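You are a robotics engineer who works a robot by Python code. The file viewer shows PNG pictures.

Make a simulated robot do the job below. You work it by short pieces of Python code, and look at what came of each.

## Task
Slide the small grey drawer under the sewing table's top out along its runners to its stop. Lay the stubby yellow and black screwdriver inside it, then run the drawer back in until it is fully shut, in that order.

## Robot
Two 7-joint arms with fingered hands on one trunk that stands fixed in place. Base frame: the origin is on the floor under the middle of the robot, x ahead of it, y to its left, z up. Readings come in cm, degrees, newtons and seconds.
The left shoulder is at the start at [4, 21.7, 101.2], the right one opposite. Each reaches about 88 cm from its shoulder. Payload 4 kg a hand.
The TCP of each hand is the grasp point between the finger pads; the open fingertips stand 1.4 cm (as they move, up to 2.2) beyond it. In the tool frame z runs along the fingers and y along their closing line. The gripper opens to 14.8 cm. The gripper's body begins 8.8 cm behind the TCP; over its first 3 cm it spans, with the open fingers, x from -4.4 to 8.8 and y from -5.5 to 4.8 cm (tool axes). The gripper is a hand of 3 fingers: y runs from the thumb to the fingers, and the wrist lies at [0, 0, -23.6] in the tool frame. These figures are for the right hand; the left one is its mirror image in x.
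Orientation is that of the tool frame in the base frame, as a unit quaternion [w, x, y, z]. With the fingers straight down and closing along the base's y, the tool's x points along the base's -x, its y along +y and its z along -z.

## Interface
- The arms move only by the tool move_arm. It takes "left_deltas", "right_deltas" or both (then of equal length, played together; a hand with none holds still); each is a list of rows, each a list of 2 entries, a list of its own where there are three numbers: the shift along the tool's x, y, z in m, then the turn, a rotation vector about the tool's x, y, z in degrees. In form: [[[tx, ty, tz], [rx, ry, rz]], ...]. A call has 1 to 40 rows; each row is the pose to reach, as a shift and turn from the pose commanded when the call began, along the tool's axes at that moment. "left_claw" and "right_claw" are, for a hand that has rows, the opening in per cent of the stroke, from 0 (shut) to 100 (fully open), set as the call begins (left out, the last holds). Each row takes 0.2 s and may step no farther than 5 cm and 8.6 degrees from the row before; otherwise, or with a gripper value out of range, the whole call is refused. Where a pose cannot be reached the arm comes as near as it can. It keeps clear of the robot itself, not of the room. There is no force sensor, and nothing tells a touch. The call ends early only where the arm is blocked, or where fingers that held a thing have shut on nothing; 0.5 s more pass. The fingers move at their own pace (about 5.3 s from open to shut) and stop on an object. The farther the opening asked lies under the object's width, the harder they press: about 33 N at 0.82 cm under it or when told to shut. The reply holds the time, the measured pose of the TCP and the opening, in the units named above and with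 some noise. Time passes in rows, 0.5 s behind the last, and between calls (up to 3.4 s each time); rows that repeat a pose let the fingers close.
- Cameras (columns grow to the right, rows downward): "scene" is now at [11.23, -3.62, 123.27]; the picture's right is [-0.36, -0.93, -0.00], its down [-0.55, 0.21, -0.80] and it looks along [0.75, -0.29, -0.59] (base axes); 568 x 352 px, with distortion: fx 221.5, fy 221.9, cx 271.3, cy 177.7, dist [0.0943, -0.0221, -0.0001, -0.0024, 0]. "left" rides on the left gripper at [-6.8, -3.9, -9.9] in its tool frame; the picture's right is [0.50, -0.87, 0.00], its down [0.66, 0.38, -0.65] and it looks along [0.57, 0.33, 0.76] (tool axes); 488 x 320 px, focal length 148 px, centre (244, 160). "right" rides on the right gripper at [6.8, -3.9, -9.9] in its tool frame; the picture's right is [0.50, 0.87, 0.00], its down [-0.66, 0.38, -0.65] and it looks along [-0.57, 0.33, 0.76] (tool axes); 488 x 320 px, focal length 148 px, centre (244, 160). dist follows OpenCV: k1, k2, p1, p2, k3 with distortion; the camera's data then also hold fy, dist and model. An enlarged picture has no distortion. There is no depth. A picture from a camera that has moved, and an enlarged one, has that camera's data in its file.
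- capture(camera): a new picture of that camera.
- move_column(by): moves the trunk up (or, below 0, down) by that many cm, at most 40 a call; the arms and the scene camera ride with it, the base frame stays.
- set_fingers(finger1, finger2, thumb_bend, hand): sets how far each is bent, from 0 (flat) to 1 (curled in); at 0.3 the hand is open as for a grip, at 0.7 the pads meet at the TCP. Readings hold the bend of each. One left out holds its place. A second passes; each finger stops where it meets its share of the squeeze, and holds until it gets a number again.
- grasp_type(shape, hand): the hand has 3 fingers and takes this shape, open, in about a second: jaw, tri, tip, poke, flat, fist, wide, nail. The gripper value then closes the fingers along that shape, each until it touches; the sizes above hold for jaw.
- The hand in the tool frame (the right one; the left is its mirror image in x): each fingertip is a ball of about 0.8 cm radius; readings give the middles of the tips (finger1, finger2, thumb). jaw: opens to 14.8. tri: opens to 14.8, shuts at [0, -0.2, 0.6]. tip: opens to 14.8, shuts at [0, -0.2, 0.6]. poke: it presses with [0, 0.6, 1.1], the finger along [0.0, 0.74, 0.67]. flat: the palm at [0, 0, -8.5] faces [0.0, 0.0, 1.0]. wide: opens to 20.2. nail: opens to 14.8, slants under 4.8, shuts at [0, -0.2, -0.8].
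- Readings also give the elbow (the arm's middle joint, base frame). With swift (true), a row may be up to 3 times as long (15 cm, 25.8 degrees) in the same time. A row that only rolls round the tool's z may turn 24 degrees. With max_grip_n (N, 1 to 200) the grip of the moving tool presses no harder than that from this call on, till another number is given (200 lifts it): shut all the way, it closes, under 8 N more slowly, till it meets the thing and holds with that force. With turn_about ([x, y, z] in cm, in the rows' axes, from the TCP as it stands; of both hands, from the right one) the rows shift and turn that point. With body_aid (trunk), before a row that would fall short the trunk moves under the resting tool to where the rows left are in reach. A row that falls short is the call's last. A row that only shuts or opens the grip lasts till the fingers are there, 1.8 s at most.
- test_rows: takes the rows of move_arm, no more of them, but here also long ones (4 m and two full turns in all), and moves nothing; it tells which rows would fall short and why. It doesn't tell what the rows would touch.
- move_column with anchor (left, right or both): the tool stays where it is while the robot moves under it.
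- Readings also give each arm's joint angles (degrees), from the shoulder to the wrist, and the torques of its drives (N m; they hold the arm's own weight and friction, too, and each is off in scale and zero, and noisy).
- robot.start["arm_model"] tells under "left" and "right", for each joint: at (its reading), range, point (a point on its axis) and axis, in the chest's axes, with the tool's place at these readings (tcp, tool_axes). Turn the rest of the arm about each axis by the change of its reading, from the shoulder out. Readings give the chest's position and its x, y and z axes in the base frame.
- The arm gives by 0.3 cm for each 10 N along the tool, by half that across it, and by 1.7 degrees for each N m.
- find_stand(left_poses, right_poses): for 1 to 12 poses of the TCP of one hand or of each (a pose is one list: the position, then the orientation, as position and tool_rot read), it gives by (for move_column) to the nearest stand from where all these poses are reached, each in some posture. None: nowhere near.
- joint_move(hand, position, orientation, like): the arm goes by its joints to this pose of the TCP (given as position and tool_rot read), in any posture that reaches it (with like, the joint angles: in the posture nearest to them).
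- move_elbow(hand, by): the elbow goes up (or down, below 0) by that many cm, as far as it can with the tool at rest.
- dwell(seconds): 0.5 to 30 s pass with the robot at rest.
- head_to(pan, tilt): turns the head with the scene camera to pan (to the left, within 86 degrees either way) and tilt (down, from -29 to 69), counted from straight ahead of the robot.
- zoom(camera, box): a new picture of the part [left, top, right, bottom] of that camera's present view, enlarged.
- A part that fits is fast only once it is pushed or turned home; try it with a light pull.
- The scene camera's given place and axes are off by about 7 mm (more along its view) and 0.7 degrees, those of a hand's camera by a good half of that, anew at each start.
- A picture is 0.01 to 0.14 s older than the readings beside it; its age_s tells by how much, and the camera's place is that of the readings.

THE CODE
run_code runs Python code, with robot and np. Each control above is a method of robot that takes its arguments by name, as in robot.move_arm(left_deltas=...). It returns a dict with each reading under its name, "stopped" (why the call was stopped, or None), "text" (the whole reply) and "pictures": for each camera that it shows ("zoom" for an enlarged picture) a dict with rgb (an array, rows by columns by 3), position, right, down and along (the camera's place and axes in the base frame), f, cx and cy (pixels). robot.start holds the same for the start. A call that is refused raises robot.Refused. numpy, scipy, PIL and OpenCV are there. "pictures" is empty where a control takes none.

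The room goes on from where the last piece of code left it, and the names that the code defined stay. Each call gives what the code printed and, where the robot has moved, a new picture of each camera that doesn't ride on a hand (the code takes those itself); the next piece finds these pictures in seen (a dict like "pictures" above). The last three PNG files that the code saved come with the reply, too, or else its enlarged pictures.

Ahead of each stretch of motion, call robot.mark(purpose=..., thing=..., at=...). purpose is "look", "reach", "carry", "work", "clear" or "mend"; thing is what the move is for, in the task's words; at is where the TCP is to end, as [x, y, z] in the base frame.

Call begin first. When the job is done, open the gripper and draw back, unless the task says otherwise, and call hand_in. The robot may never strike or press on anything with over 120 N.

Request:
begin()

```text
The code runs in /workdir/runs/start0.
clock: 0.0
left_position: [48.99, -0.22, 104.37]
left_tool_rot: [-0.001, -0.001, 1.0, 0.001]
left_gripper_width: 14.77
left_shape: jaw
left_bend: [0.3, 0.3, 0.3]
left_fingertips: [[-7.07, 4.08, 0.55], [7.12, 4.03, 0.62], [-0.04, -8.19, 0.58]]
left_joint angles: [128.7, 6.4, -104.2, 70.2, -90.4, 117.2, -68.6]
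left_joint torques: [19.43, 3.32, 6.18, -4.37, 0.03, -0.16, 0.09]
left_elbow: [33.04, 22.85, 123.42]
right_position: [39.88, -48.31, 99.53]
right_tool_rot: [0.0, 0.0, 1.0, 0.001]
right_gripper_width: 14.78
right_shape: jaw
right_bend: [0.3, 0.3, 0.3]
right_fingertips: [[7.15, 4.07, 0.58], [-7.06, 4.14, 0.61], [0.02, -8.12, 0.62]]
right_joint angles: [-10.5, 132.1, 6.1, 91.8, -79.3, 99.4, 64.9]
right_joint torques: [10.64, 10.4, 3.26, -2.26, 0.01, -0.09, -0.08]
right_elbow: [11.58, -48.45, 124.87]
trunk travel left (down, up): [-18.2, 32.4]
chest position: [0.37, -0.19, 101.14]
chest axes: [[1.0, 0.0002, -0.0038], [-0.0002, 1.0, 0.0019], [0.0038, -0.0019, 1.0]]
head pan, tilt: [-21.2, 36.2]
at 0 s; pictures: scene
```

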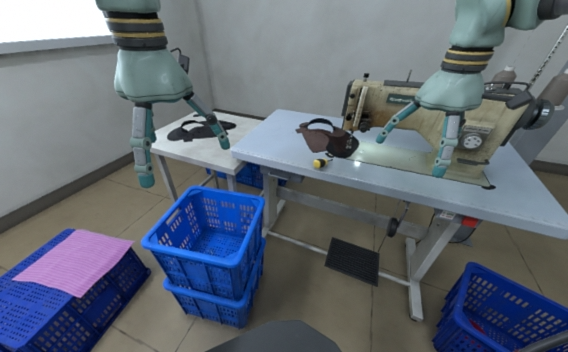

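```python
from PIL import Image
import cv2, json
def save(p,name,scale=1):
    im=Image.fromarray(np.asarray(p['rgb']).astype(np.uint8))
    if scale!=1: im=im.resize((int(im.width*scale),int(im.height*scale)),Image.LANCZOS)
    im.save(name)
print({k:v for k,v in robot.start.items() if k not in('pictures','text')})
s0=robot.start['pictures']['scene']
print({k:v for k,v in s0.items() if k!='rgb'})
z1=robot.zoom(camera='scene',box=[230,120,370,207])
print(z1['text'])
z1=z1['pictures']['zoom']; print({k:v for k,v in z1.items() if k!='rgb'}, z1['rgb'].shape)
save(z1,'z1.png')
l0=robot.capture(camera='left')['pictures']['left']; save(l0,'l0.png',2)
r0=robot.capture(camera='right')['pictures']['right']; save(r0,'r0.png',2)
```

```text
{'stopped': None, 'clock': 0.0, 'left_position': [48.99, -0.22, 104.37], 'left_tool_rot': [-0.001, -0.001, 1.0, 0.001], 'left_gripper_width': 14.77, 'left_shape': 'jaw', 'left_bend': [0.3, 0.3, 0.3], 'left_fingertips': [[-7.07, 4.08, 0.55], [7.12, 4.03, 0.62], [-0.04, -8.19, 0.58]], 'left_joint angles': [128.7, 6.4, -104.2, 70.2, -90.4, 117.2, -68.6], 'left_joint torques': [19.43, 3.32, 6.18, -4.37, 0.03, -0.16, 0.09], 'left_elbow': [33.04, 22.85, 123.42], 'right_position': [39.88, -48.31, 99.53], 'right_tool_rot': [0.0, 0.0, 1.0, 0.001], 'right_gripper_width': 14.78, 'right_shape': 'jaw', 'right_bend': [0.3, 0.3, 0.3], 'right_fingertips': [[7.15, 4.07, 0.58], [-7.06, 4.14, 0.61], [0.02, -8.12, 0.62]], 'right_joint angles': [-10.5, 132.1, 6.1, 91.8, -79.3, 99.4, 64.9], 'right_joint torques': [10.64, 10.4, 3.26, -2.26, 0.01, -0.09, -0.08], 'right_elbow': [11.58, -48.45, 124.87], 'trunk travel left (down, up)': [-18.2, 32.4], 'chest position': [0.37, -0.19, 101.14], 'chest axes': [[1.0, 0.0002, -0.0038], [-0.0002, 1.0, 0.0019], [0.0038, -0.0019,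 1.0]], 'head pan, tilt': [-21.2, 36.2], 'arm_model': {'left': {'at': [128.74, 6.36, -104.16, 70.15, -90.42, 117.22, -68.56], 'range': [[-66.0, 170.0], [-23.0, 147.0], [-147.0, 147.0], [2.0, 144.0], [-164.0, 164.0], [-164.0, 164.0], [-172.0, 172.0]], 'point': [[3.61, 14.83, 0.07], [3.61, 21.85, 0.06], [12.08, 23.07, 6.9], [32.55, 23.04, 22.51], [38.81, 16.61, 25.27], [47.98, 0.21, 27.13], [48.02, 0.19, 21.63]], 'axis': [[0.0, -1.0, 0.0019], [-0.6288, 0.0015, 0.7775], [-0.7728, -0.1119, -0.6247], [0.5887, 0.2416, -0.7714], [-0.4855, 0.8687, -0.0984], [0.3131, 0.8074, 0.5001], [-0.0067, 0.0027, 1.0]], 'slides': [False, False, False, False, False, False, False], 'tcp': [48.14, 0.14, 3.57], 'tool_axes': [[-1.0, -0.0001, -0.0067], [-0.0001, 1.0, -0.0027], [0.0067, -0.0027, -1.0]]}, 'right': {'at': [-10.52, 132.08, 6.09, 91.76, -79.26, 99.42, 64.94], 'range': [[-66.0, 170.0], [-23.0, 147.0], [-147.0, 147.0], [2.0, 144.0], [-164.0, 164.0], [-164.0, 164.0], [-172.0, 172.0]], 'point': [[3.61, -14.45, 0.12], [3.61, -21.46, 0.14], [4.92, -29.58, 7.38], [10.97, -48.31, 23.97], [20.21, -49.7, 24.87], [38.88, -47.93, 22.59], [38.91, -47.94, 17.09]], 'axis': [[0.0, -1.0, 0.0019], [-0.9839, 0.0003, 0.1788], [0.1198, -0.7409, 0.6608], [0.0275, 0.6678, 0.7438], [0.9883, 0.0937, -0.1207], [0.3709, 0.7828, -0.4996], [0.0071, -0.0026, -1.0]], 'slides': [False, False, False, False, False, False, False], 'tcp': [39.04, -47.99, -0.97], 'tool_axes': [[-1.0, 0.0008, -0.0071], [0.0008, 1.0, -0.0026], [0.0071, -0.0026, -1.0]]}}}
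{'position': array([ 11.23,  -3.62, 123.27]), 'right': array([-3.611e-01, -9.325e-01, -4.000e-04]), 'down': array([-0.5542,  0.2149, -0.8042]), 'along': array([ 0.75  , -0.2902, -0.5944]), 'f': 221.5, 'cx': 271.3, 'cy': 177.7, 'fy': 221.9, 'dist': array([ 0.0943, -0.0221, -0.0001, -0.0024,  0.    ]), 'model': 'radial', 'age_s': 0.034}
4.07 times; it has an f, cx and cy of its own
{'position': array([ 11.23,  -3.62, 123.27]), 'right': array([-3.611e-01, -9.325e-01, -4.000e-04]), 'down': array([-0.5542,  0.2149, -0.8042]), 'along': array([ 0.75  , -0.2902, -0.5944]), 'f': 900.6, 'cx': 169.7, 'cy': 232.4, 'age_s': 0.034} (351, 568, 3)
at 0 s; pictures: z1.png, l0.png, r0.png
```

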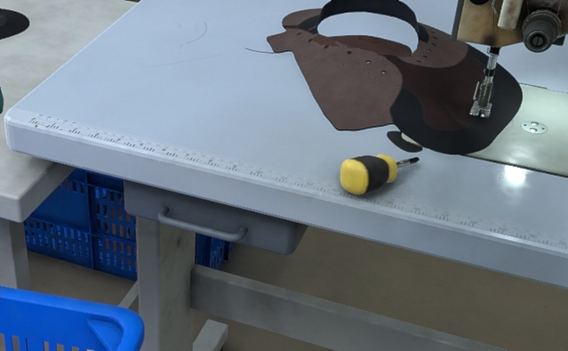

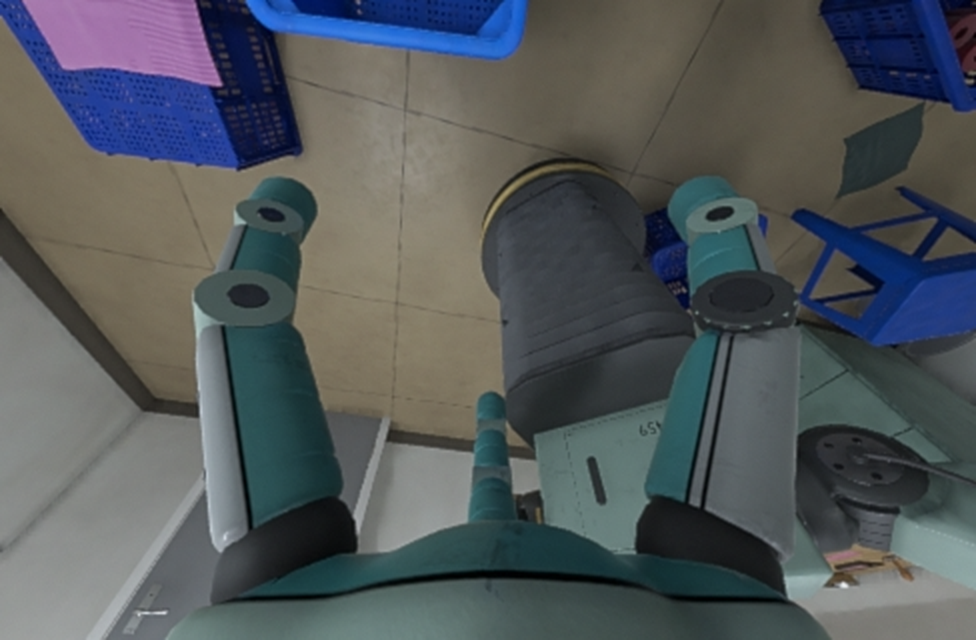

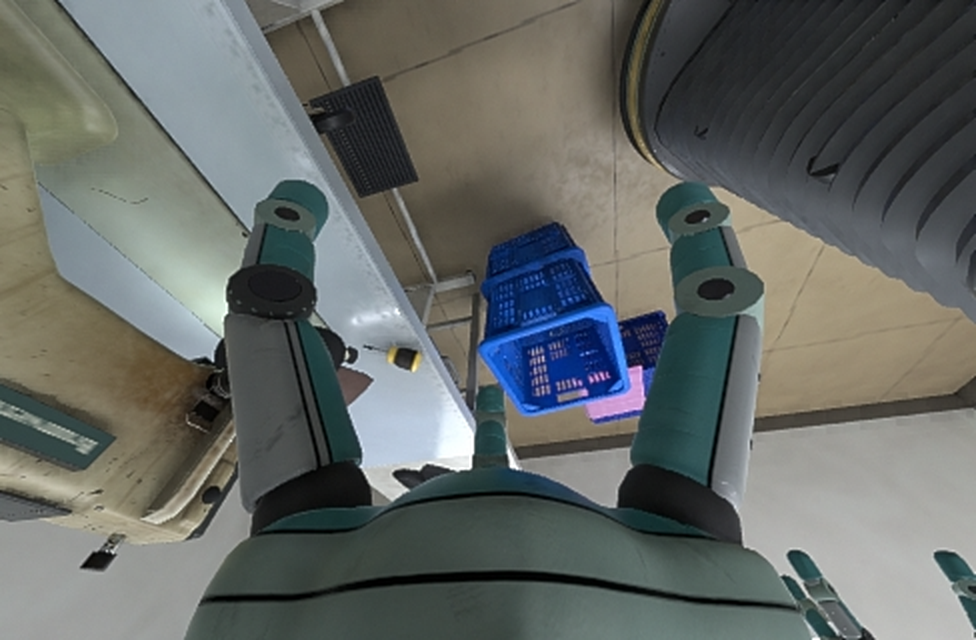

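```python
def Z(cam,box,name,scale=2):
    p=robot.zoom(camera=cam,box=box)['pictures']['zoom']
    save(p,name,scale); print(name,{k:v for k,v in p.items() if k!='rgb'},p['rgb'].shape)
    return p
zd=Z('scene',[250,150,320,193],'zd.png')
zs=Z('scene',[290,140,360,183],'zs.png')
zr=Z('right',[160,150,250,210],'zr.png')
```

```text
zd.png {'position': array([ 11.23,  -3.62, 123.27]), 'right': array([-3.611e-01, -9.325e-01, -4.000e-04]), 'down': array([-0.5542,  0.2149, -0.8042]), 'along': array([ 0.75  , -0.2902, -0.5944]), 'f': 1802.1, 'cx': 172.9, 'cy': 225.6, 'age_s': 0.034} (351, 568, 3)
zs.png {'position': array([ 11.23,  -3.62, 123.27]), 'right': array([-3.611e-01, -9.325e-01, -4.000e-04]), 'down': array([-0.5542,  0.2149, -0.8042]), 'along': array([ 0.75  , -0.2902, -0.5944]), 'f': 1815.8, 'cx': -152.3, 'cy': 307.7, 'age_s': 0.034} (351, 568, 3)
zr.png {'position': array([ 32.96, -52.31, 109.56]), 'right': array([-0.4983,  0.867 ,  0.0011]), 'down': array([0.6565, 0.3765, 0.6537]), 'along': array([ 0.5664,  0.3264, -0.7568]), 'f': 787.7, 'cx': 452.0, 'cy': 53.3, 'age_s': 0.048} (320, 488, 3)
at 0 s; pictures: zd.png, zs.png, zr.png
```

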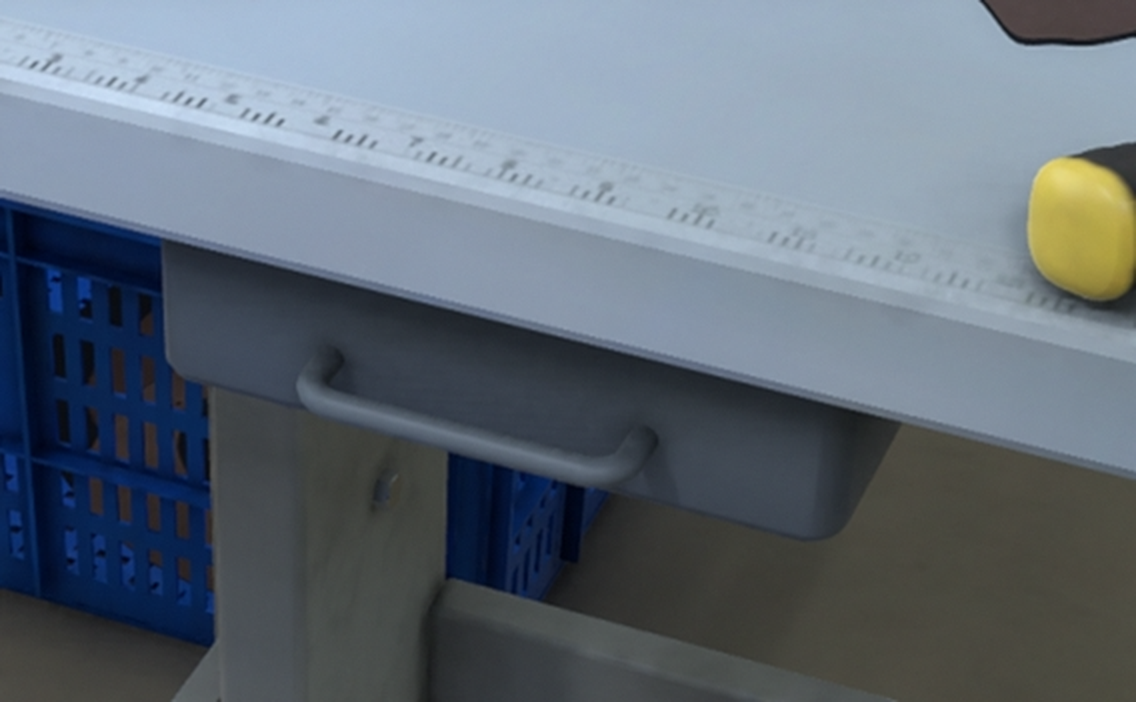

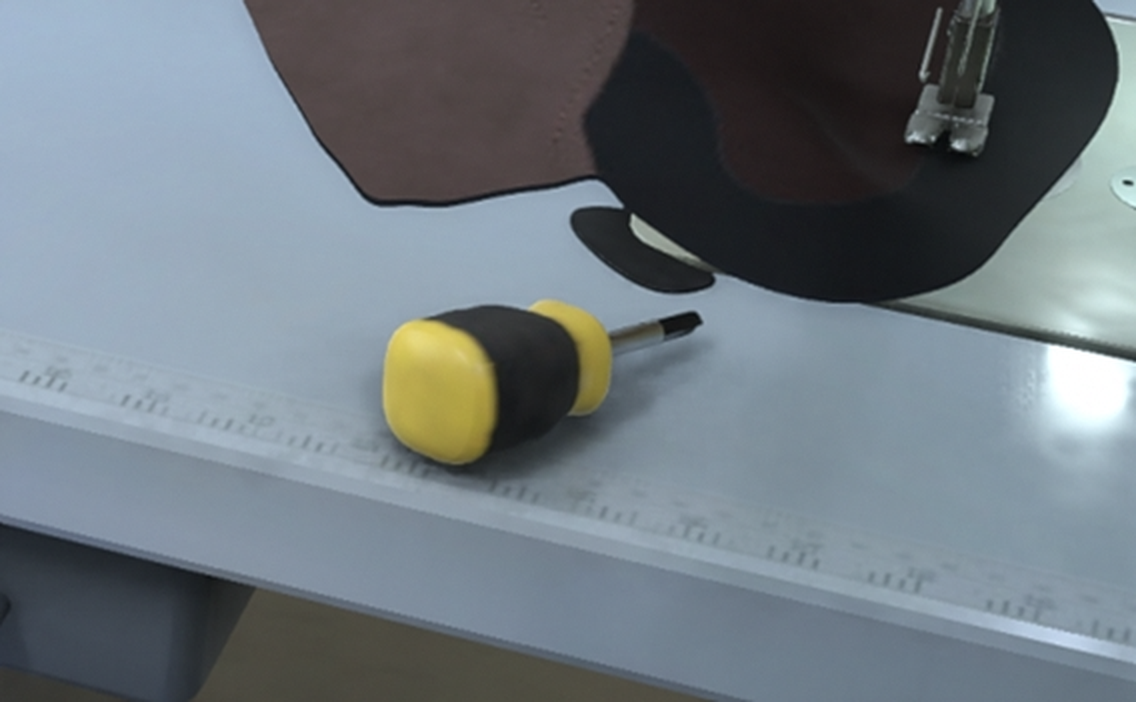

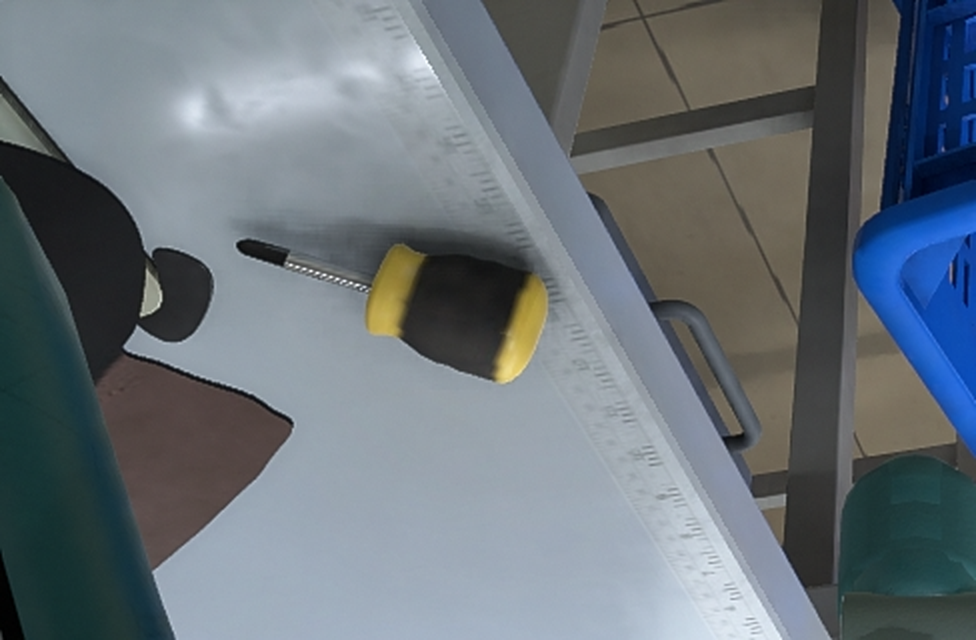

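```python
def ray(p,u,v,s=1):
    u=(u+0.5)/s-0.5 if s!=1 else u; v=(v+0.5)/s-0.5 if s!=1 else v
    if 'dist' in p and p.get('dist') is not None:
        K=np.array([[p['f'],0,p['cx']],[0,p.get('fy',p['f']),p['cy']],[0,0,1.]])
        x,y=cv2.undistortPoints(np.array([[[u,v]]],float),K,np.array(p['dist'],float))[0,0]
    else:
        x=(u-p['cx'])/p['f']; y=(v-p['cy'])/p['f']
    d=np.array(p['along'])+x*np.array(p['right'])+y*np.array(p['down'])
    return np.array(p['position'],float),d/np.linalg.norm(d)
def tri(*rays):
    A=np.zeros((3,3));b=np.zeros(3)
    for o,d in rays:
        M=np.eye(3)-np.outer(d,d);A+=M;b+=M@o
    X=np.linalg.solve(A,b)
    return X,[round(float(np.linalg.norm(np.cross(X-o,d))),2) for o,d in rays]
def onz(r,z):
    o,d=r; return o+d*(z-o[2])/d[2]
def proj(p,X,s=1):
    q=np.array(X,float)-p['position']; x=q@p['right']/(q@p['along']); y=q@p['down']/(q@p['along'])
    if p.get('dist') is not None:
        k1,k2,p1,p2,k3=p['dist']; r2=x*x+y*y; c=1+k1*r2+k2*r2*r2+k3*r2**3
        x,y=x*c+2*p1*x*y+p2*(r2+2*x*x), y*c+p1*(r2+2*y*y)+2*p2*x*y
    u=p['f']*x+p['cx']; v=p.get('fy',p['f'])*y+p['cy']
    return np.array([(u+.5)*s-.5,(v+.5)*s-.5])
np.set_printoptions(precision=2,suppress=True)
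print('tip',tri(ray(zs,702,319,2),ray(zr,237,246,2)))
print('blk',tri(ray(zs,662,329,2),ray(zr,287,259,2)))
print('leather',tri(ray(zs,372,202,2),ray(zr,294,424,2)))
print('leather2',tri(ray(zs,598,179,2),ray(zr,124,350,2)))
print('hR',tri(ray(zd,605,472,2),ray(zr,688,312,2)))
print('hL',tri(ray(zd,310,394,2),ray(zr,752,436,2)))
print('sd mid',tri(ray(zs,500,378,2),ray(zr,465,315,2)))
zr2=Z('right',[215,180,255,206],'zr2.png')
zt=Z('scene',[220,90,420,214],'zt.png')
zt2=Z('scene',[368,120,568,244],'zt2.png')
```

```text
tip (array([ 71.42, -52.66,  77.42]), [0.06, 0.06])
blk (array([ 71.01, -51.25,  77.66]), [0.09, 0.09])
leather (array([ 80.17, -48.81,  76.62]), [0.15, 0.15])
leather2 (array([ 78.75, -54.56,  76.86]), [0.15, 0.15])
hR (array([ 77.63, -36.43,  68.  ]), [0.08, 0.08])
hL (array([ 83.69, -30.67,  67.85]), [0.13, 0.13])
sd mid (array([ 69.91, -46.05,  78.26]), [0.0, 0.0])
zr2.png {'position': array([ 32.96, -52.31, 109.56]), 'right': array([-0.5 ,  0.87,  0.  ]), 'down': array([0.66, 0.38, 0.65]), 'along': array([ 0.57,  0.33, -0.76]), 'f': 1801.8, 'cx': 353.8, 'cy': -242.6, 'age_s': 0.048} (320, 488, 3)
zt.png {'position': array([ 11.23,  -3.62, 123.27]), 'right': array([-0.36, -0.93, -0.  ]), 'down': array([-0.55,  0.21, -0.8 ]), 'along': array([ 0.75, -0.29, -0.59]), 'f': 636.4, 'cx': 150.0, 'cy': 247.3, 'age_s': 0.034} (351, 568, 3)
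zt2.png {'position': array([ 11.23,  -3.62, 123.27]), 'right': array([-0.36, -0.93, -0.  ]), 'down': array([-0.55,  0.21, -0.8 ]), 'along': array([ 0.75, -0.29, -0.59]), 'f': 641.3, 'cx': -231.6, 'cy': 163.4, 'age_s': 0.034} (351, 568, 3)
at 0 s; pictures: zr2.png, zt.png, zt2.png
```

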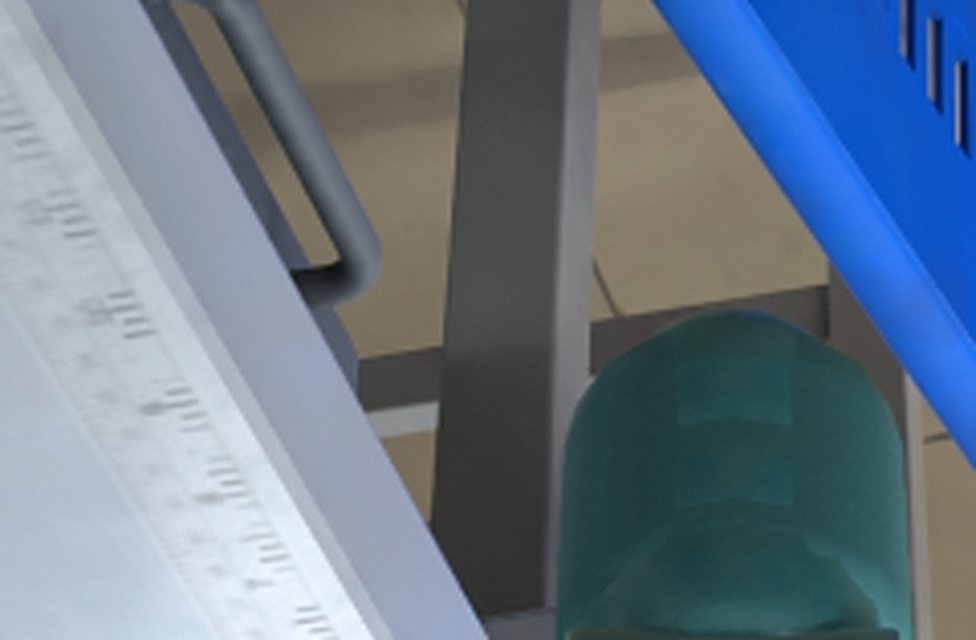

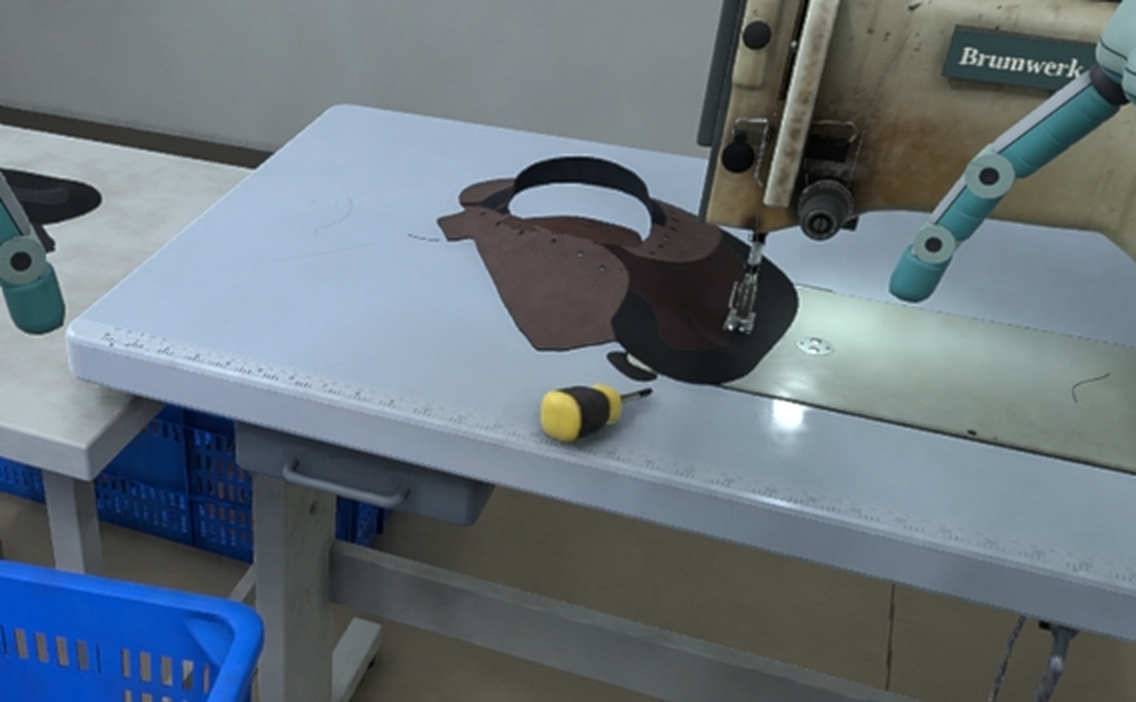

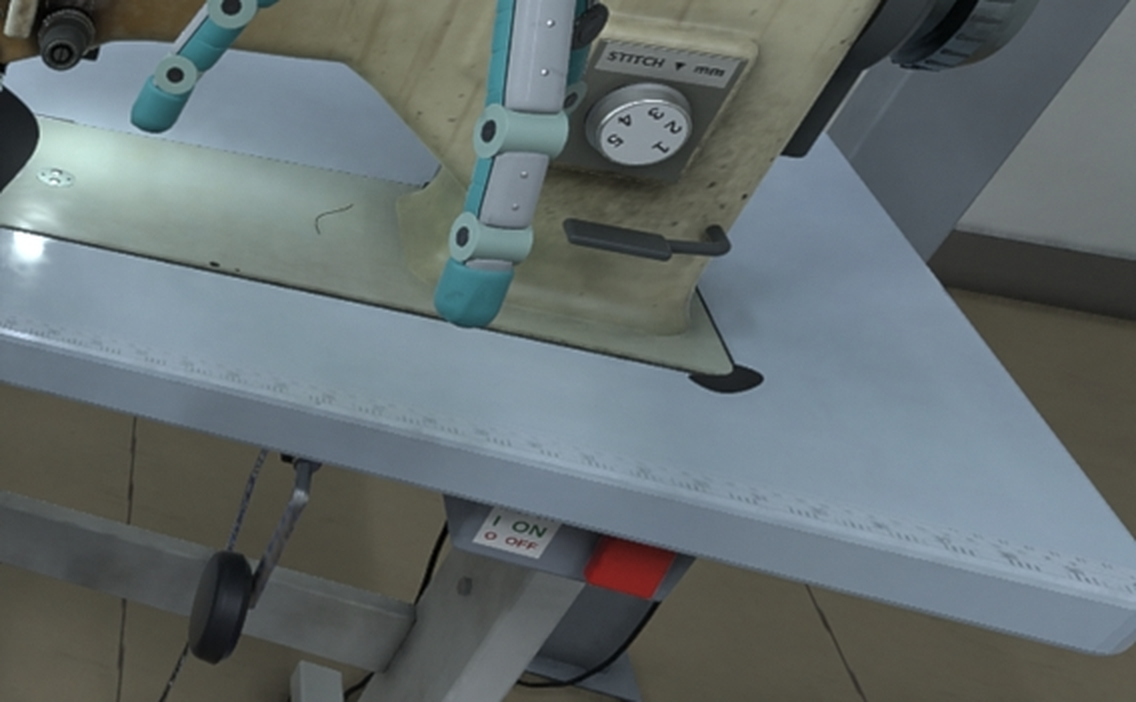

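```python
zc=Z('scene',[130,170,290,269],'zc.png')
zrc=Z('right',[225,130,335,215],'zrc.png')
zre=Z('right',[100,0,290,125],'zre.png')
H=76.5
for n,p,uv in [('zt',zt,(75,338)),('zd',zd,(0,70)),('zd',zd,(568,208)),('zd',zd,(1130,346)),('zs',zs,(0,396)),('zs',zs,(1130,668)),('zt2',zt2,(0,335)),('zt2',zt2,(1130,603)),('zr',zr,(410,0)),('zr',zr,(772,635))]:
    print(n,uv,onz(ray(p,*uv,2),H-0.15))
print('left edge',onz(ray(zt,335,108,2),H),onz(ray(zt,72,325,2),H))
print('back edge',onz(ray(zt,350,104,2),H),onz(ray(zt,700,159,2),H))
print('right edge',onz(ray(zt2,830,135,2),H),onz(ray(zt2,1130,540,2),H))
```

```text
zc.png {'position': array([ 11.23,  -3.62, 123.27]), 'right': array([-0.36, -0.93, -0.  ]), 'down': array([-0.55,  0.21, -0.8 ]), 'along': array([ 0.75, -0.29, -0.59]), 'f': 797.4, 'cx': 495.5, 'cy': 27.6, 'age_s': 0.034} (351, 568, 3)
zrc.png {'position': array([ 32.96, -52.31, 109.56]), 'right': array([-0.5 ,  0.87,  0.  ]), 'down': array([0.66, 0.38, 0.65]), 'along': array([ 0.57,  0.33, -0.76]), 'f': 556.0, 'cx': 108.5, 'cy': 112.9, 'age_s': 0.048} (320, 488, 3)
zre.png {'position': array([ 32.96, -52.31, 109.56]), 'right': array([-0.5 ,  0.87,  0.  ]), 'down': array([0.66, 0.38, 0.65]), 'along': array([ 0.57,  0.33, -0.76]), 'f': 378.1, 'cx': 369.4, 'cy': 409.6, 'age_s': 0.048} (320, 488, 3)
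zt (75, 338) [ 94.86 -17.98  76.35]
zd (0, 70) [ 88.94 -24.2   76.35]
zd (568, 208) [ 77.72 -35.08  76.35]
zd (1130, 346) [ 67.75 -44.65  76.35]
zs (0, 396) [ 76.   -36.4   76.35]
zs (1130, 668) [ 57.64 -54.35  76.35]
zt2 (0, 335) [ 59.48 -52.57  76.35]
zt2 (1130, 603) [ 22.38 -89.3   76.35]
zr (410, 0) [ 61.06 -51.12  76.35]
zr (772, 635) [ 84.1  -28.87  76.35]
left edge [132.73 -54.54  76.5 ] [ 96.62 -18.18  76.5 ]
back edge [133.27 -56.48  76.5 ] [107.06 -81.9   76.5 ]
right edge [  57.5  -128.11   76.5 ] [ 24.7  -94.33  76.5 ]
at 0 s; pictures: zc.png, zrc.png, zre.png
```

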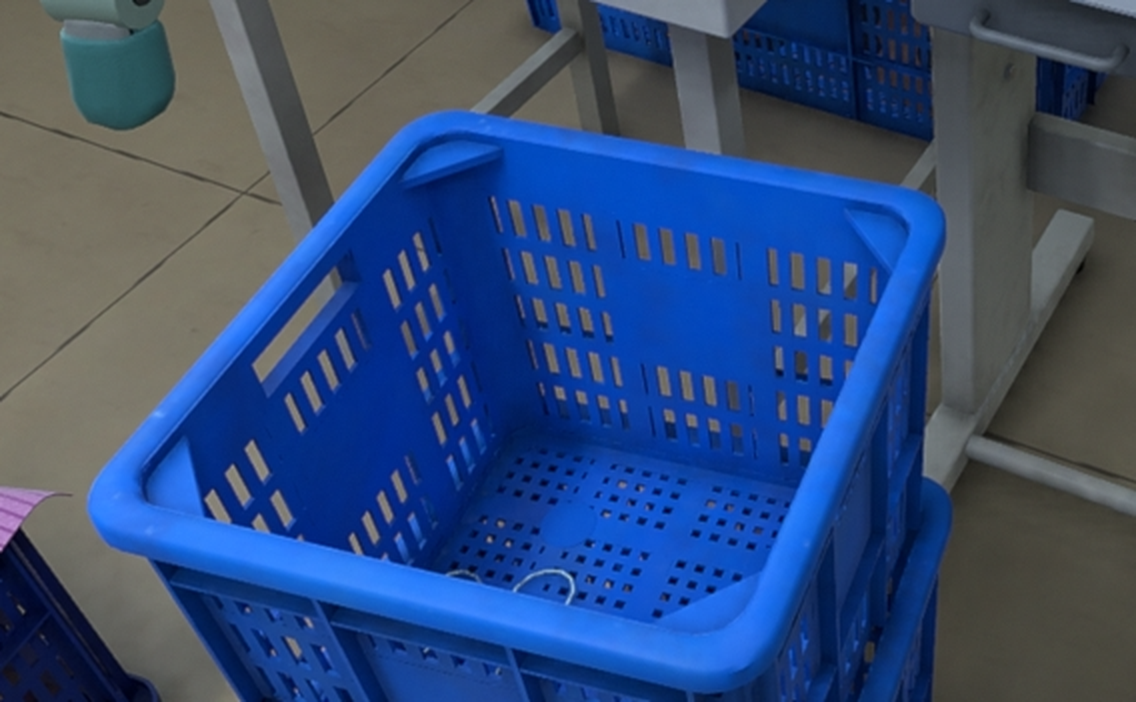

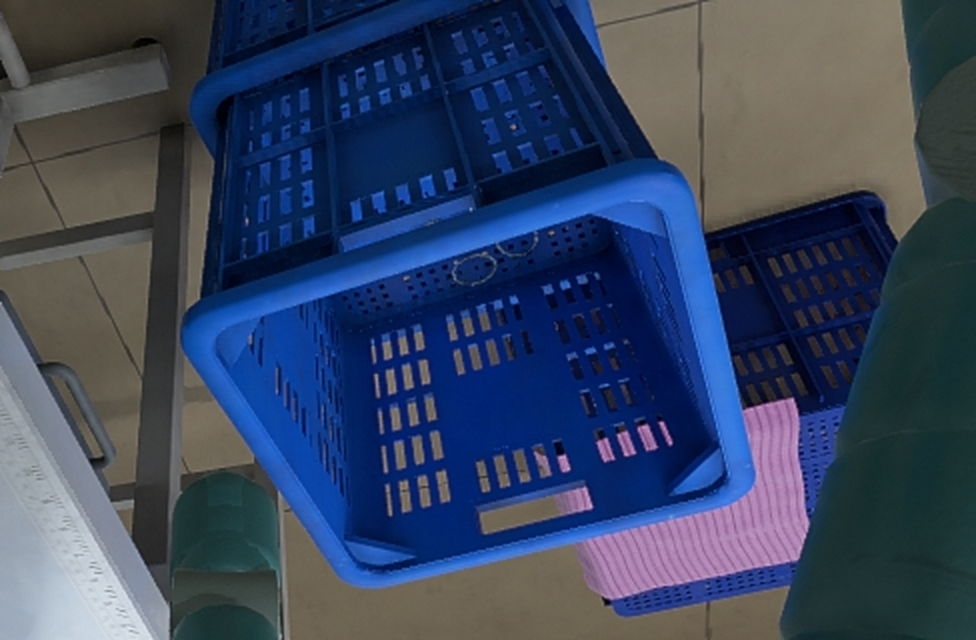

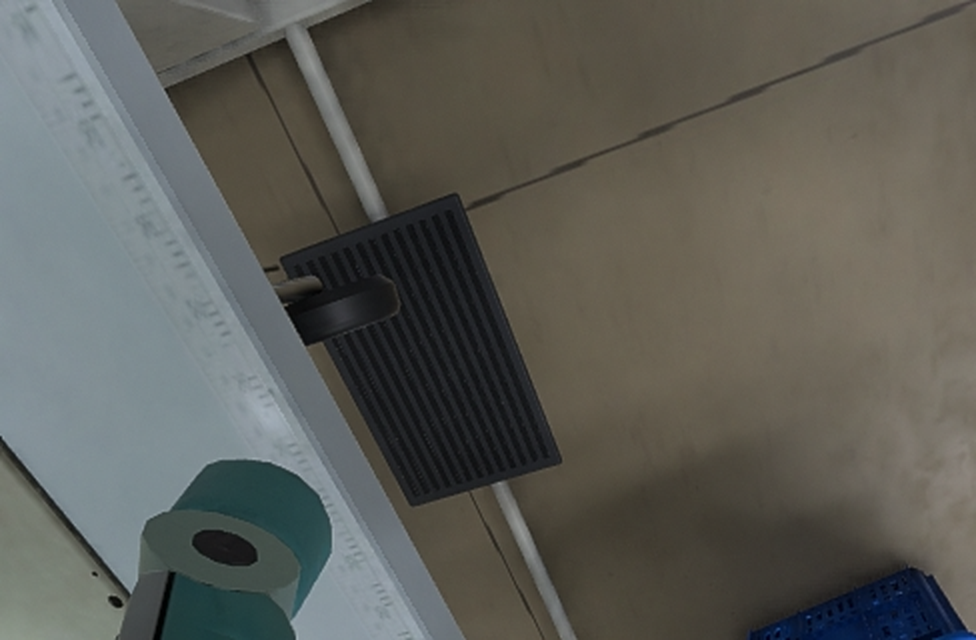

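```python
for a,b in [((925,212),(200,325)),((735,650),(672,182)),((115,500),(738,485)),((440,122),(358,575))]:
    print('crate',tri(ray(zc,*a,2),ray(zrc,*b,2)))
print('edge by right cam',onz(ray(zre,58,0,2),76.35),onz(ray(zre,415,635,2),76.35))
ang=np.radians(44.4)
U=np.array([np.cos(ang),np.sin(ang),0]); N=np.array([np.sin(ang),-np.cos(ang),0]); ZU=np.array([0,0,1.])  # U along edge to the left, N into the table
O=np.array([77.6,-35.1,0])
def T(X): X=np.array(X)-O; return np.array([X@U,X@N,X[2]])
def B(u,n,z): return O+u*U+n*N+z*ZU
def onn(r,n):
    o,d=r; return o+d*(n-(o-O)@N)/(d@N)
print('hR',T([77.63,-36.43,68]),'hL',T([83.69,-30.67,67.85]))
print('roots',T(onz(ray(zd,643,438,2),67.95)),T(onz(ray(zd,330,360,2),67.95)))
print('bar mid',T(onz(ray(zd,455,438,2),67.95)),T(onz(ray(zd,350,411,2),67.95)),T(onz(ray(zd,560,465,2),67.95)))
print('table lower edge',T(onn(ray(zd,568,337,2),-0.15)),T(onn(ray(zr,650,303,2),-0.15)))
nf=T(onz(ray(zd,643,438,2),67.95))[1]
for uv in [(163,245),(170,360),(200,385),(800,538),(825,410),(825,530),(500,462)]:
    print(uv,T(onn(ray(zd,*uv,2),nf)))
for n,X in [('tip',[71.42,-52.66,77.42]),('mid',[69.91,-46.05,78.26]),('shoulder',[4,-21.7,101.2])]: print(n,T(X))
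```

```text
crate (array([ 80.74, -26.22,  57.12]), [0.23, 0.23])
crate (array([55.37, -8.05, 57.58]), [0.05, 0.05])
crate (array([75.42, 19.21, 56.95]), [0.12, 0.12])
crate (array([100.95,   0.72,  56.92]), [0.19, 0.19])
edge by right cam [ 39.84 -71.85  76.35] [ 55.41 -57.29  76.35]
hR [-0.91  0.97 68.  ] hL [ 7.45  1.1  67.85]
roots [-1.18  2.93 67.95] [ 7.68  2.78 67.95]
bar mid [ 3.26  0.92 67.95] [ 6.23  0.88 67.95] [ 0.34  0.95 67.95]
table lower edge [-0.13 -0.15 72.77] [-6.51 -0.15 72.57]
(163, 245) [12.68  2.93 70.18]
(170, 360) [12.59  2.93 66.43]
(200, 385) [11.69  2.93 65.86]
(800, 538) [-5.61  2.93 66.08]
(825, 410) [-5.94  2.93 70.26]
(825, 530) [-6.25  2.93 66.55]
(500, 462) [ 2.77  2.93 65.96]
tip [-16.7    8.22  77.42]
mid [-13.16   2.44  78.26]
shoulder [-43.21 -61.07 101.2 ]
at 0 s; pictures: none, as the robot has not moved
```

```python
from scipy.spatial.transform import Rotation as Rot, Slerp
from scipy.optimize import least_squares
def q2R(q): return Rot.from_quat([q[1],q[2],q[3],q[0]]).as_matrix()
def R2q(R): q=Rot.from_matrix(R).as_quat(); return [float(q[3]),float(q[0]),float(q[1]),float(q[2])]
def frame(z,y):
    z=np.array(z,float);z/=np.linalg.norm(z); y=np.array(y,float); y=y-z*(y@z); y/=np.linalg.norm(y)
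    return np.column_stack([np.cross(y,z),y,z])
AM=robot.start['arm_model']
def fk(q,hand='right',chest=(0.37,-0.19,101.14)):
    m=AM[hand]; R=np.eye(3); t=np.zeros(3); pts=[]
    for i in range(7):
        a=np.array(m['axis'][i]); a/=np.linalg.norm(a); p=np.array(m['point'][i])
        pts.append(R@p+t)
        Ri=Rot.from_rotvec(a*np.radians(q[i]-m['at'][i])).as_matrix()
        t=t+R@(p-Ri@p); R=R@Ri
    C=np.array(robot.start['chest axes']).T; c=np.array(chest)
    return C@(R@np.array(m['tcp'])+t)+c, C@R@np.array(m['tool_axes']).T, [C@p+c for p in pts]
q0=robot.start['right_joint angles']
print(fk(q0)[:2])
def ik(P,R,qs,dz=0,hand='right',w=0.01):
    lo,hi=np.array(AM[hand]['range']).T
    def f(q):
        p,Rr,_=fk(q,hand,(0.37,-0.19,101.14+dz))
        return np.r_[p-P,30*Rot.from_matrix(R.T@Rr).as_rotvec(),w*(q-qs)]
    r=least_squares(f,np.clip(qs,lo+.1,hi-.1),bounds=(lo,hi)); return r.x,np.linalg.norm(r.fun[:6])
def Rh(pitch,sgn): 
    p=np.radians(pitch); return frame(N*np.cos(p)-ZU*np.sin(p),sgn*ZU)
Ph=B(3.25,0.95,68)
R0=q2R(robot.start['right_tool_rot']);P0=np.array(robot.start['right_position'])
ax=np.array([0.22,-0.975,0]);pe=np.array([0.975,0.22,0])
for sgn in (1,-1):
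    Rs=frame(ax*np.tan(np.radians(25))+pe*np.tan(np.radians(12))-ZU,sgn*pe)
    way=[(P0-[0,0,13],R0),(Ph-N*10,Rh(20,sgn)),(Ph,Rh(20,sgn)),(Ph-N*22,Rh(20,sgn)),(np.array([69.9,-46,78.5])-Rs[:,2]*8,Rs),(np.array([69.9,-46,78.5]),Rs),(B(3,-10,68.5),Rs)]
    q=np.array(q0,float); print('sgn',sgn)
    for (Pa,Ra),(Pb,Rb) in zip(way[:-1],way[1:]):
        rv=Rot.from_matrix(Ra.T@Rb).as_rotvec()
        for s in np.linspace(0,1,12)[1:]:
            q,e=ik(Pa+(Pb-Pa)*s,Ra@Rot.from_rotvec(rv*s).as_matrix(),q,-13)
        print(round(np.degrees(np.linalg.norm(rv))),q.round(0),round(e,2),'elbow',fk(q,chest=(.37,-.19,88.14))[2][3])
    r=robot.find_stand(right_poses=[list(map(float,P))+R2q(R) for P,R in way[1:]]); print(r['text'])
```

```text
(array([ 39.42, -48.17,  99.94]), array([[-1., -0.,  0.],
       [-0.,  1., -0.],
       [-0., -0., -1.]]))
sgn 1
144 [-66. 147.  44. 101.  63. -86. 151.] 13.12 elbow [ 33.9  -39.78  99.18]
0 [-66. 147.  39.  88.  57. -70. 141.] 13.69 elbow [ 33.87 -39.96  98.95]
0 [ -66.  147.   51.  116.   73. -103.  162.] 15.03 elbow [ 33.91 -39.58  99.47]
75 [ -66.  147.   73.   50.  117. -109.   33.] 0.4 elbow [ 33.76 -39.12 100.53]
0 [-66. 147.  53.  50. 120. -87.  24.] 1.29 elbow [ 33.91 -39.52  99.57]
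0 [-66. 147.  53.  83. 105. -74.  54.] 10.13 elbow [ 33.91 -39.52  99.56]
by: None
sgn -1
81 [ -66.  147.   45.  100. -164.   85.   99.] 13.19 elbow [ 33.9  -39.75  99.21]
0 [ -66.  147.   39.   88. -161.   70.  102.] 13.7 elbow [ 33.87 -39.96  98.95]
0 [ -66.  147.   53.  113. -164.   99.   96.] 15.34 elbow [ 33.91 -39.52  99.56]
75 [ -66.  147.   73.   50. -133.  108.  -37.] 0.41 elbow [ 33.76 -39.12 100.53]
0 [ -66.  147.   53.   50. -110.   87.  -27.] 1.3 elbow [ 33.91 -39.52  99.57]
0 [ -66.  147.   53.   83. -116.   74.   13.] 10.14 elbow [ 33.91 -39.52  99.56]
by: None
at 0 s; pictures: scene
```

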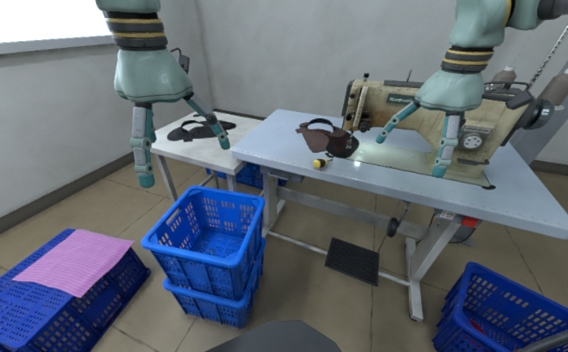

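```python
def fs(*poses):
    r=robot.find_stand(right_poses=[list(map(float,P))+R2q(R) for P,R in poses]); return r.get('by')
for sgn in (1,-1):
    Rs=frame(ax*np.tan(np.radians(25))+pe*np.tan(np.radians(12))-ZU,sgn*pe)
    way=[(Ph-N*10,Rh(20,sgn)),(Ph,Rh(20,sgn)),(Ph-N*22,Rh(20,sgn)),(np.array([69.9,-46,78.5])-Rs[:,2]*8,Rs),(np.array([69.9,-46,78.5]),Rs),(B(3,-10,68.5),Rs)]
    q=np.array([50,20,0,50,0,40,0.])
    for P,R in way:
        q,e=ik(P,R,q,-13)
        pts=fk(q,chest=(.37,-.19,88.14))[2]
        print(sgn,P,fs((P,R)),q.round(0),round(e,2),pts[3],round(np.linalg.norm(pts[5]-pts[1]),1))
for e in (2,10,20,30,40):
    pts=fk([50,20,0,e,0,0,0])[2]; print(e,np.linalg.norm(pts[5]-pts[1]))
```

```text
1 [ 73.59 -26.36  68.  ] -10.0 [  49.  -23.   19.   69.   87.   65. -154.] 0.11 [31.49 -8.25 68.05] 56.7
1 [ 80.59 -33.5   68.  ] None [  62.  -10.   20.   41.   89.   59. -139.] 0.04 [ 37.24 -16.35  73.79] 62.4
1 [ 65.19 -17.79  68.  ] -10.0 [  35.  -23.   -7.   87.   83.   90. -162.] 0.03 [25.75 -7.02 62.63] 51.3
1 [ 67.69 -43.1   85.62] 0.0 [  91.    3.  -55.    2.  164.   75. -172.] 27.07 [ 40.53 -20.92  90.68] 64.4
1 [ 69.9 -46.   78.5] None [  85.    6.  -54.    2.  164.   67. -172.] 24.11 [ 40.57 -22.99  86.84] 64.4
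1 [ 72.75 -25.86  68.5 ] None [  81.  -10.  -51.    2.  164.   77. -172.] 16.54 [ 39.37 -12.88  84.52] 64.4
-1 [ 73.59 -26.36  68.  ] -10.0 [ 49. -23.  18.  69.  87.  65.  25.] 0.03 [31.46 -8.25 68.02] 56.6
-1 [ 80.59 -33.5   68.  ] None [ 62. -10.  19.  41.  90.  59.  41.] 0.04 [ 37.24 -16.37  73.77] 62.4
-1 [ 65.19 -17.79  68.  ] -10.0 [ 35. -23.  -7.  87.  83.  90.  18.] 0.03 [25.75 -7.02 62.63] 51.3
-1 [ 67.69 -43.1   85.62] 0.0 [ 90.   3.  27.  47.  84. 132. -98.] 0.06 [ 40.39 -25.01  90.58] 61.5
-1 [ 69.9 -46.   78.5] None [ 85.   6.  31.  40.  95. 116. -86.] 0.02 [ 40.23 -27.01  87.81] 62.5
-1 [ 72.75 -25.86  68.5 ] None [ 75. -12.  26.  41.  94. 112. -63.] 0.01 [ 39.48 -15.33  81.69] 62.4
2 64.40337190278109
10 64.59183238688726
20 64.39295749911187
30 63.71303134317857
40 62.55752196967486
at 0 s; pictures: scene
```

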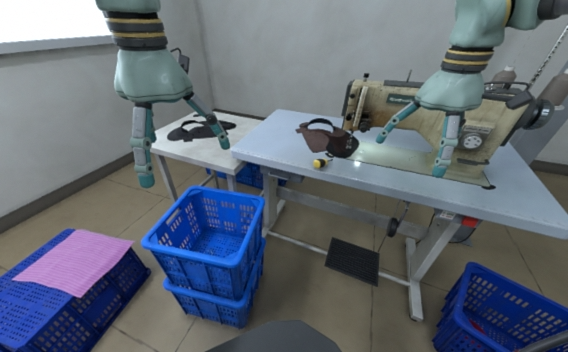

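```python
def rows_from(P0,R0,poses):
    return [[(R0.T@(np.array(P)-P0)/100).tolist(),np.degrees(Rot.from_matrix(R0.T@R).as_rotvec()).tolist()] for P,R in poses]
for d in (0,1,2,3,4,6):
    print(d,[fs((Ph-N*d,Rh(p,-1))) for p in (0,10,20,30)])
r=robot.test_rows(right_deltas=rows_from(P0,R0,[(P0+np.array([x,0,-12]),R0) for x in range(14,30,1)])); print(r['text'])
for sgn in (1,-1):
    r=robot.test_rows(right_deltas=rows_from(P0,R0,[(Ph-N*10+[0,0,13],Rh(20,sgn)),(Ph+[0,0,13],Rh(20,sgn))])); print(r['text'])
```

```text
0 [None, None, None, None]
1 [None, None, None, None]
2 [None, None, None, None]
3 [None, None, -10.0, None]
4 [None, -10.0, -10.0, -10.0]
6 [-10.0, -10.0, -10.0, -10.0]
right hand would fall short: row 9, 10, 11, 12, 13, 14, 15, 16 (row 9: joint 1, 2 at its end (1 is at the shoulder); short by 1.0 cm and 0.0 degrees; no clear posture reaches the last pose from here; it does with the tool turned by [0.0, -30.0, 0.0] degrees about the base axes; with body_aid the robot looks for a place from which the rows are in reach)
right fingertips at the last pose, as now bent (base frame): [[61.6, -44.2, 87.2], [75.8, -44.2, 87.2], [68.7, -56.5, 87.2]]
right hand would fall short: row 1, 2 (row 1: joint 1, 7 at its end (1 is at the shoulder); short by 23.6 cm and 77.0 degrees; another posture of the arm reaches the last pose; with body_aid the robot looks for a place from which the rows are in reach)
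right fingertips at the last pose, as now bent (base frame): [[86.9, -30.0, 84.9], [76.7, -39.9, 84.9], [78.9, -31.9, 73.3]]
right hand would fall short: row 1, 2 (row 1: joint 1, 2 at its end (1 is at the shoulder); short by 15.4 cm and 28.0 degrees; another posture of the arm reaches the last pose; with body_aid the robot looks for a place from which the rows are in reach)
right fingertips at the last pose, as now bent (base frame): [[74.8, -37.9, 77.2], [84.9, -28.0, 77.2], [82.8, -35.9, 88.7]]
at 0 s; pictures: scene
```

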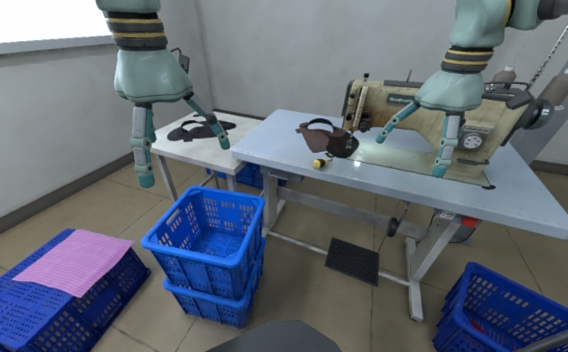

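```python
def swivel(pts):
    s,e,w=pts[1],pts[3],pts[5]; a=(w-s)/np.linalg.norm(w-s); d=-ZU-a*(-ZU@a); d/=np.linalg.norm(d); o=np.cross(d,a)
    v=e-s; return np.degrees(np.arctan2(v@o,v@d))
def iks(P,R,sw,qs,dz=0):
    lo,hi=np.array(AM['right']['range']).T
    def f(q):
        p,Rr,pts=fk(q,'right',(0.37,-0.19,101.14+dz))
        return np.r_[p-P,30*Rot.from_matrix(R.T@Rr).as_rotvec(),0.1*(swivel(pts)-sw)]
    r=least_squares(f,np.clip(qs,lo+.1,hi-.1),bounds=(lo,hi),max_nfev=60); return r.x,np.linalg.norm(r.fun)
print('start swivel',swivel(fk(q0)[2]))
Ppre=Ph-Rh(20,1)[:,2]*9
cands=[]
for sgn in (1,-1):
  for sw in (20,45,70,95):
    sols=[]
    for w in [(100,60,0),(100,60,-150),(100,60,150),(-30,-60,0),(-30,-60,150),(-30,-60,-150),(-150,60,0)]:
        q,e=iks(Ppre+[0,0,13],Rh(20,sgn),sw,np.r_[55,0,-sw,70,w])
        if e<0.05 and not any(np.abs(q-s).max()<2 for s in sols): sols.append(q)
    for q in sols:
        path=[fk(np.array(q0)+(q-q0)*s)[0] for s in np.linspace(0,1,21)]
        a=path[0];b=path[-1];dev=max(np.linalg.norm(np.cross(p-a,(b-a)/np.linalg.norm(b-a))) for p in path)
        L=sum(np.linalg.norm(np.diff(path,axis=0),axis=1))
        print(sgn,sw,q.round(0),'dev',round(dev),'len',round(L),'zmin',round(min(p[2] for p in path)),'nmax',round(max(T(p)[1] for p in path)))
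        cands.append((sgn,sw,q))
```

```text
start swivel 123.46949762738963
1 20 [  54.    1.  -24.   68.  109.   99. -153.] dev 17 len 98 zmin 84 nmax 2
1 20 [ 54.   1. -24.  68. -10. -99.  88.] dev 26 len 74 zmin 82 nmax 12
1 45 [  61.   11.  -46.   68.  122.  111. -145.] dev 18 len 98 zmin 84 nmax 3
1 45 [  61.   11.  -46.   68.   14. -111.  106.] dev 27 len 76 zmin 80 nmax 12
1 70 [  71.   18.  -71.   68.  140.  115. -132.] dev 19 len 98 zmin 84 nmax 5
1 70 [  71.   18.  -71.   68.   37. -115.  124.] dev 27 len 77 zmin 78 nmax 12
1 95 [  84.   19.  -97.   68.  162.  112. -115.] dev 20 len 95 zmin 84 nmax 6
1 95 [  84.   19.  -97.   68.   55. -112.  138.] dev 26 len 77 zmin 74 nmax 9
-1 20 [ 54.   1. -24.  68. 109.  99.  27.] dev 17 len 98 zmin 84 nmax 2
-1 20 [ 54.   1. -24.  68. -10. -99. -92.] dev 26 len 74 zmin 82 nmax 12
-1 45 [ 61.  11. -46.  68. 122. 111.  35.] dev 18 len 98 zmin 84 nmax 3
-1 45 [  61.   11.  -46.   68.   14. -111.  -74.] dev 27 len 76 zmin 80 nmax 12
-1 70 [ 71.  18. -71.  68. 140. 115.  48.] dev 19 len 98 zmin 84 nmax 5
-1 70 [  71.   18.  -71.   68.   37. -115.  -56.] dev 27 len 77 zmin 78 nmax 12
-1 95 [ 84.  19. -97.  68. 162. 112.  65.] dev 20 len 95 zmin 84 nmax 6
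-1 95 [  84.   19.  -97.   68.   55. -112.  -42.] dev 26 len 77 zmin 74 nmax 9
at 0 s; pictures: none, as the robot has not moved
```

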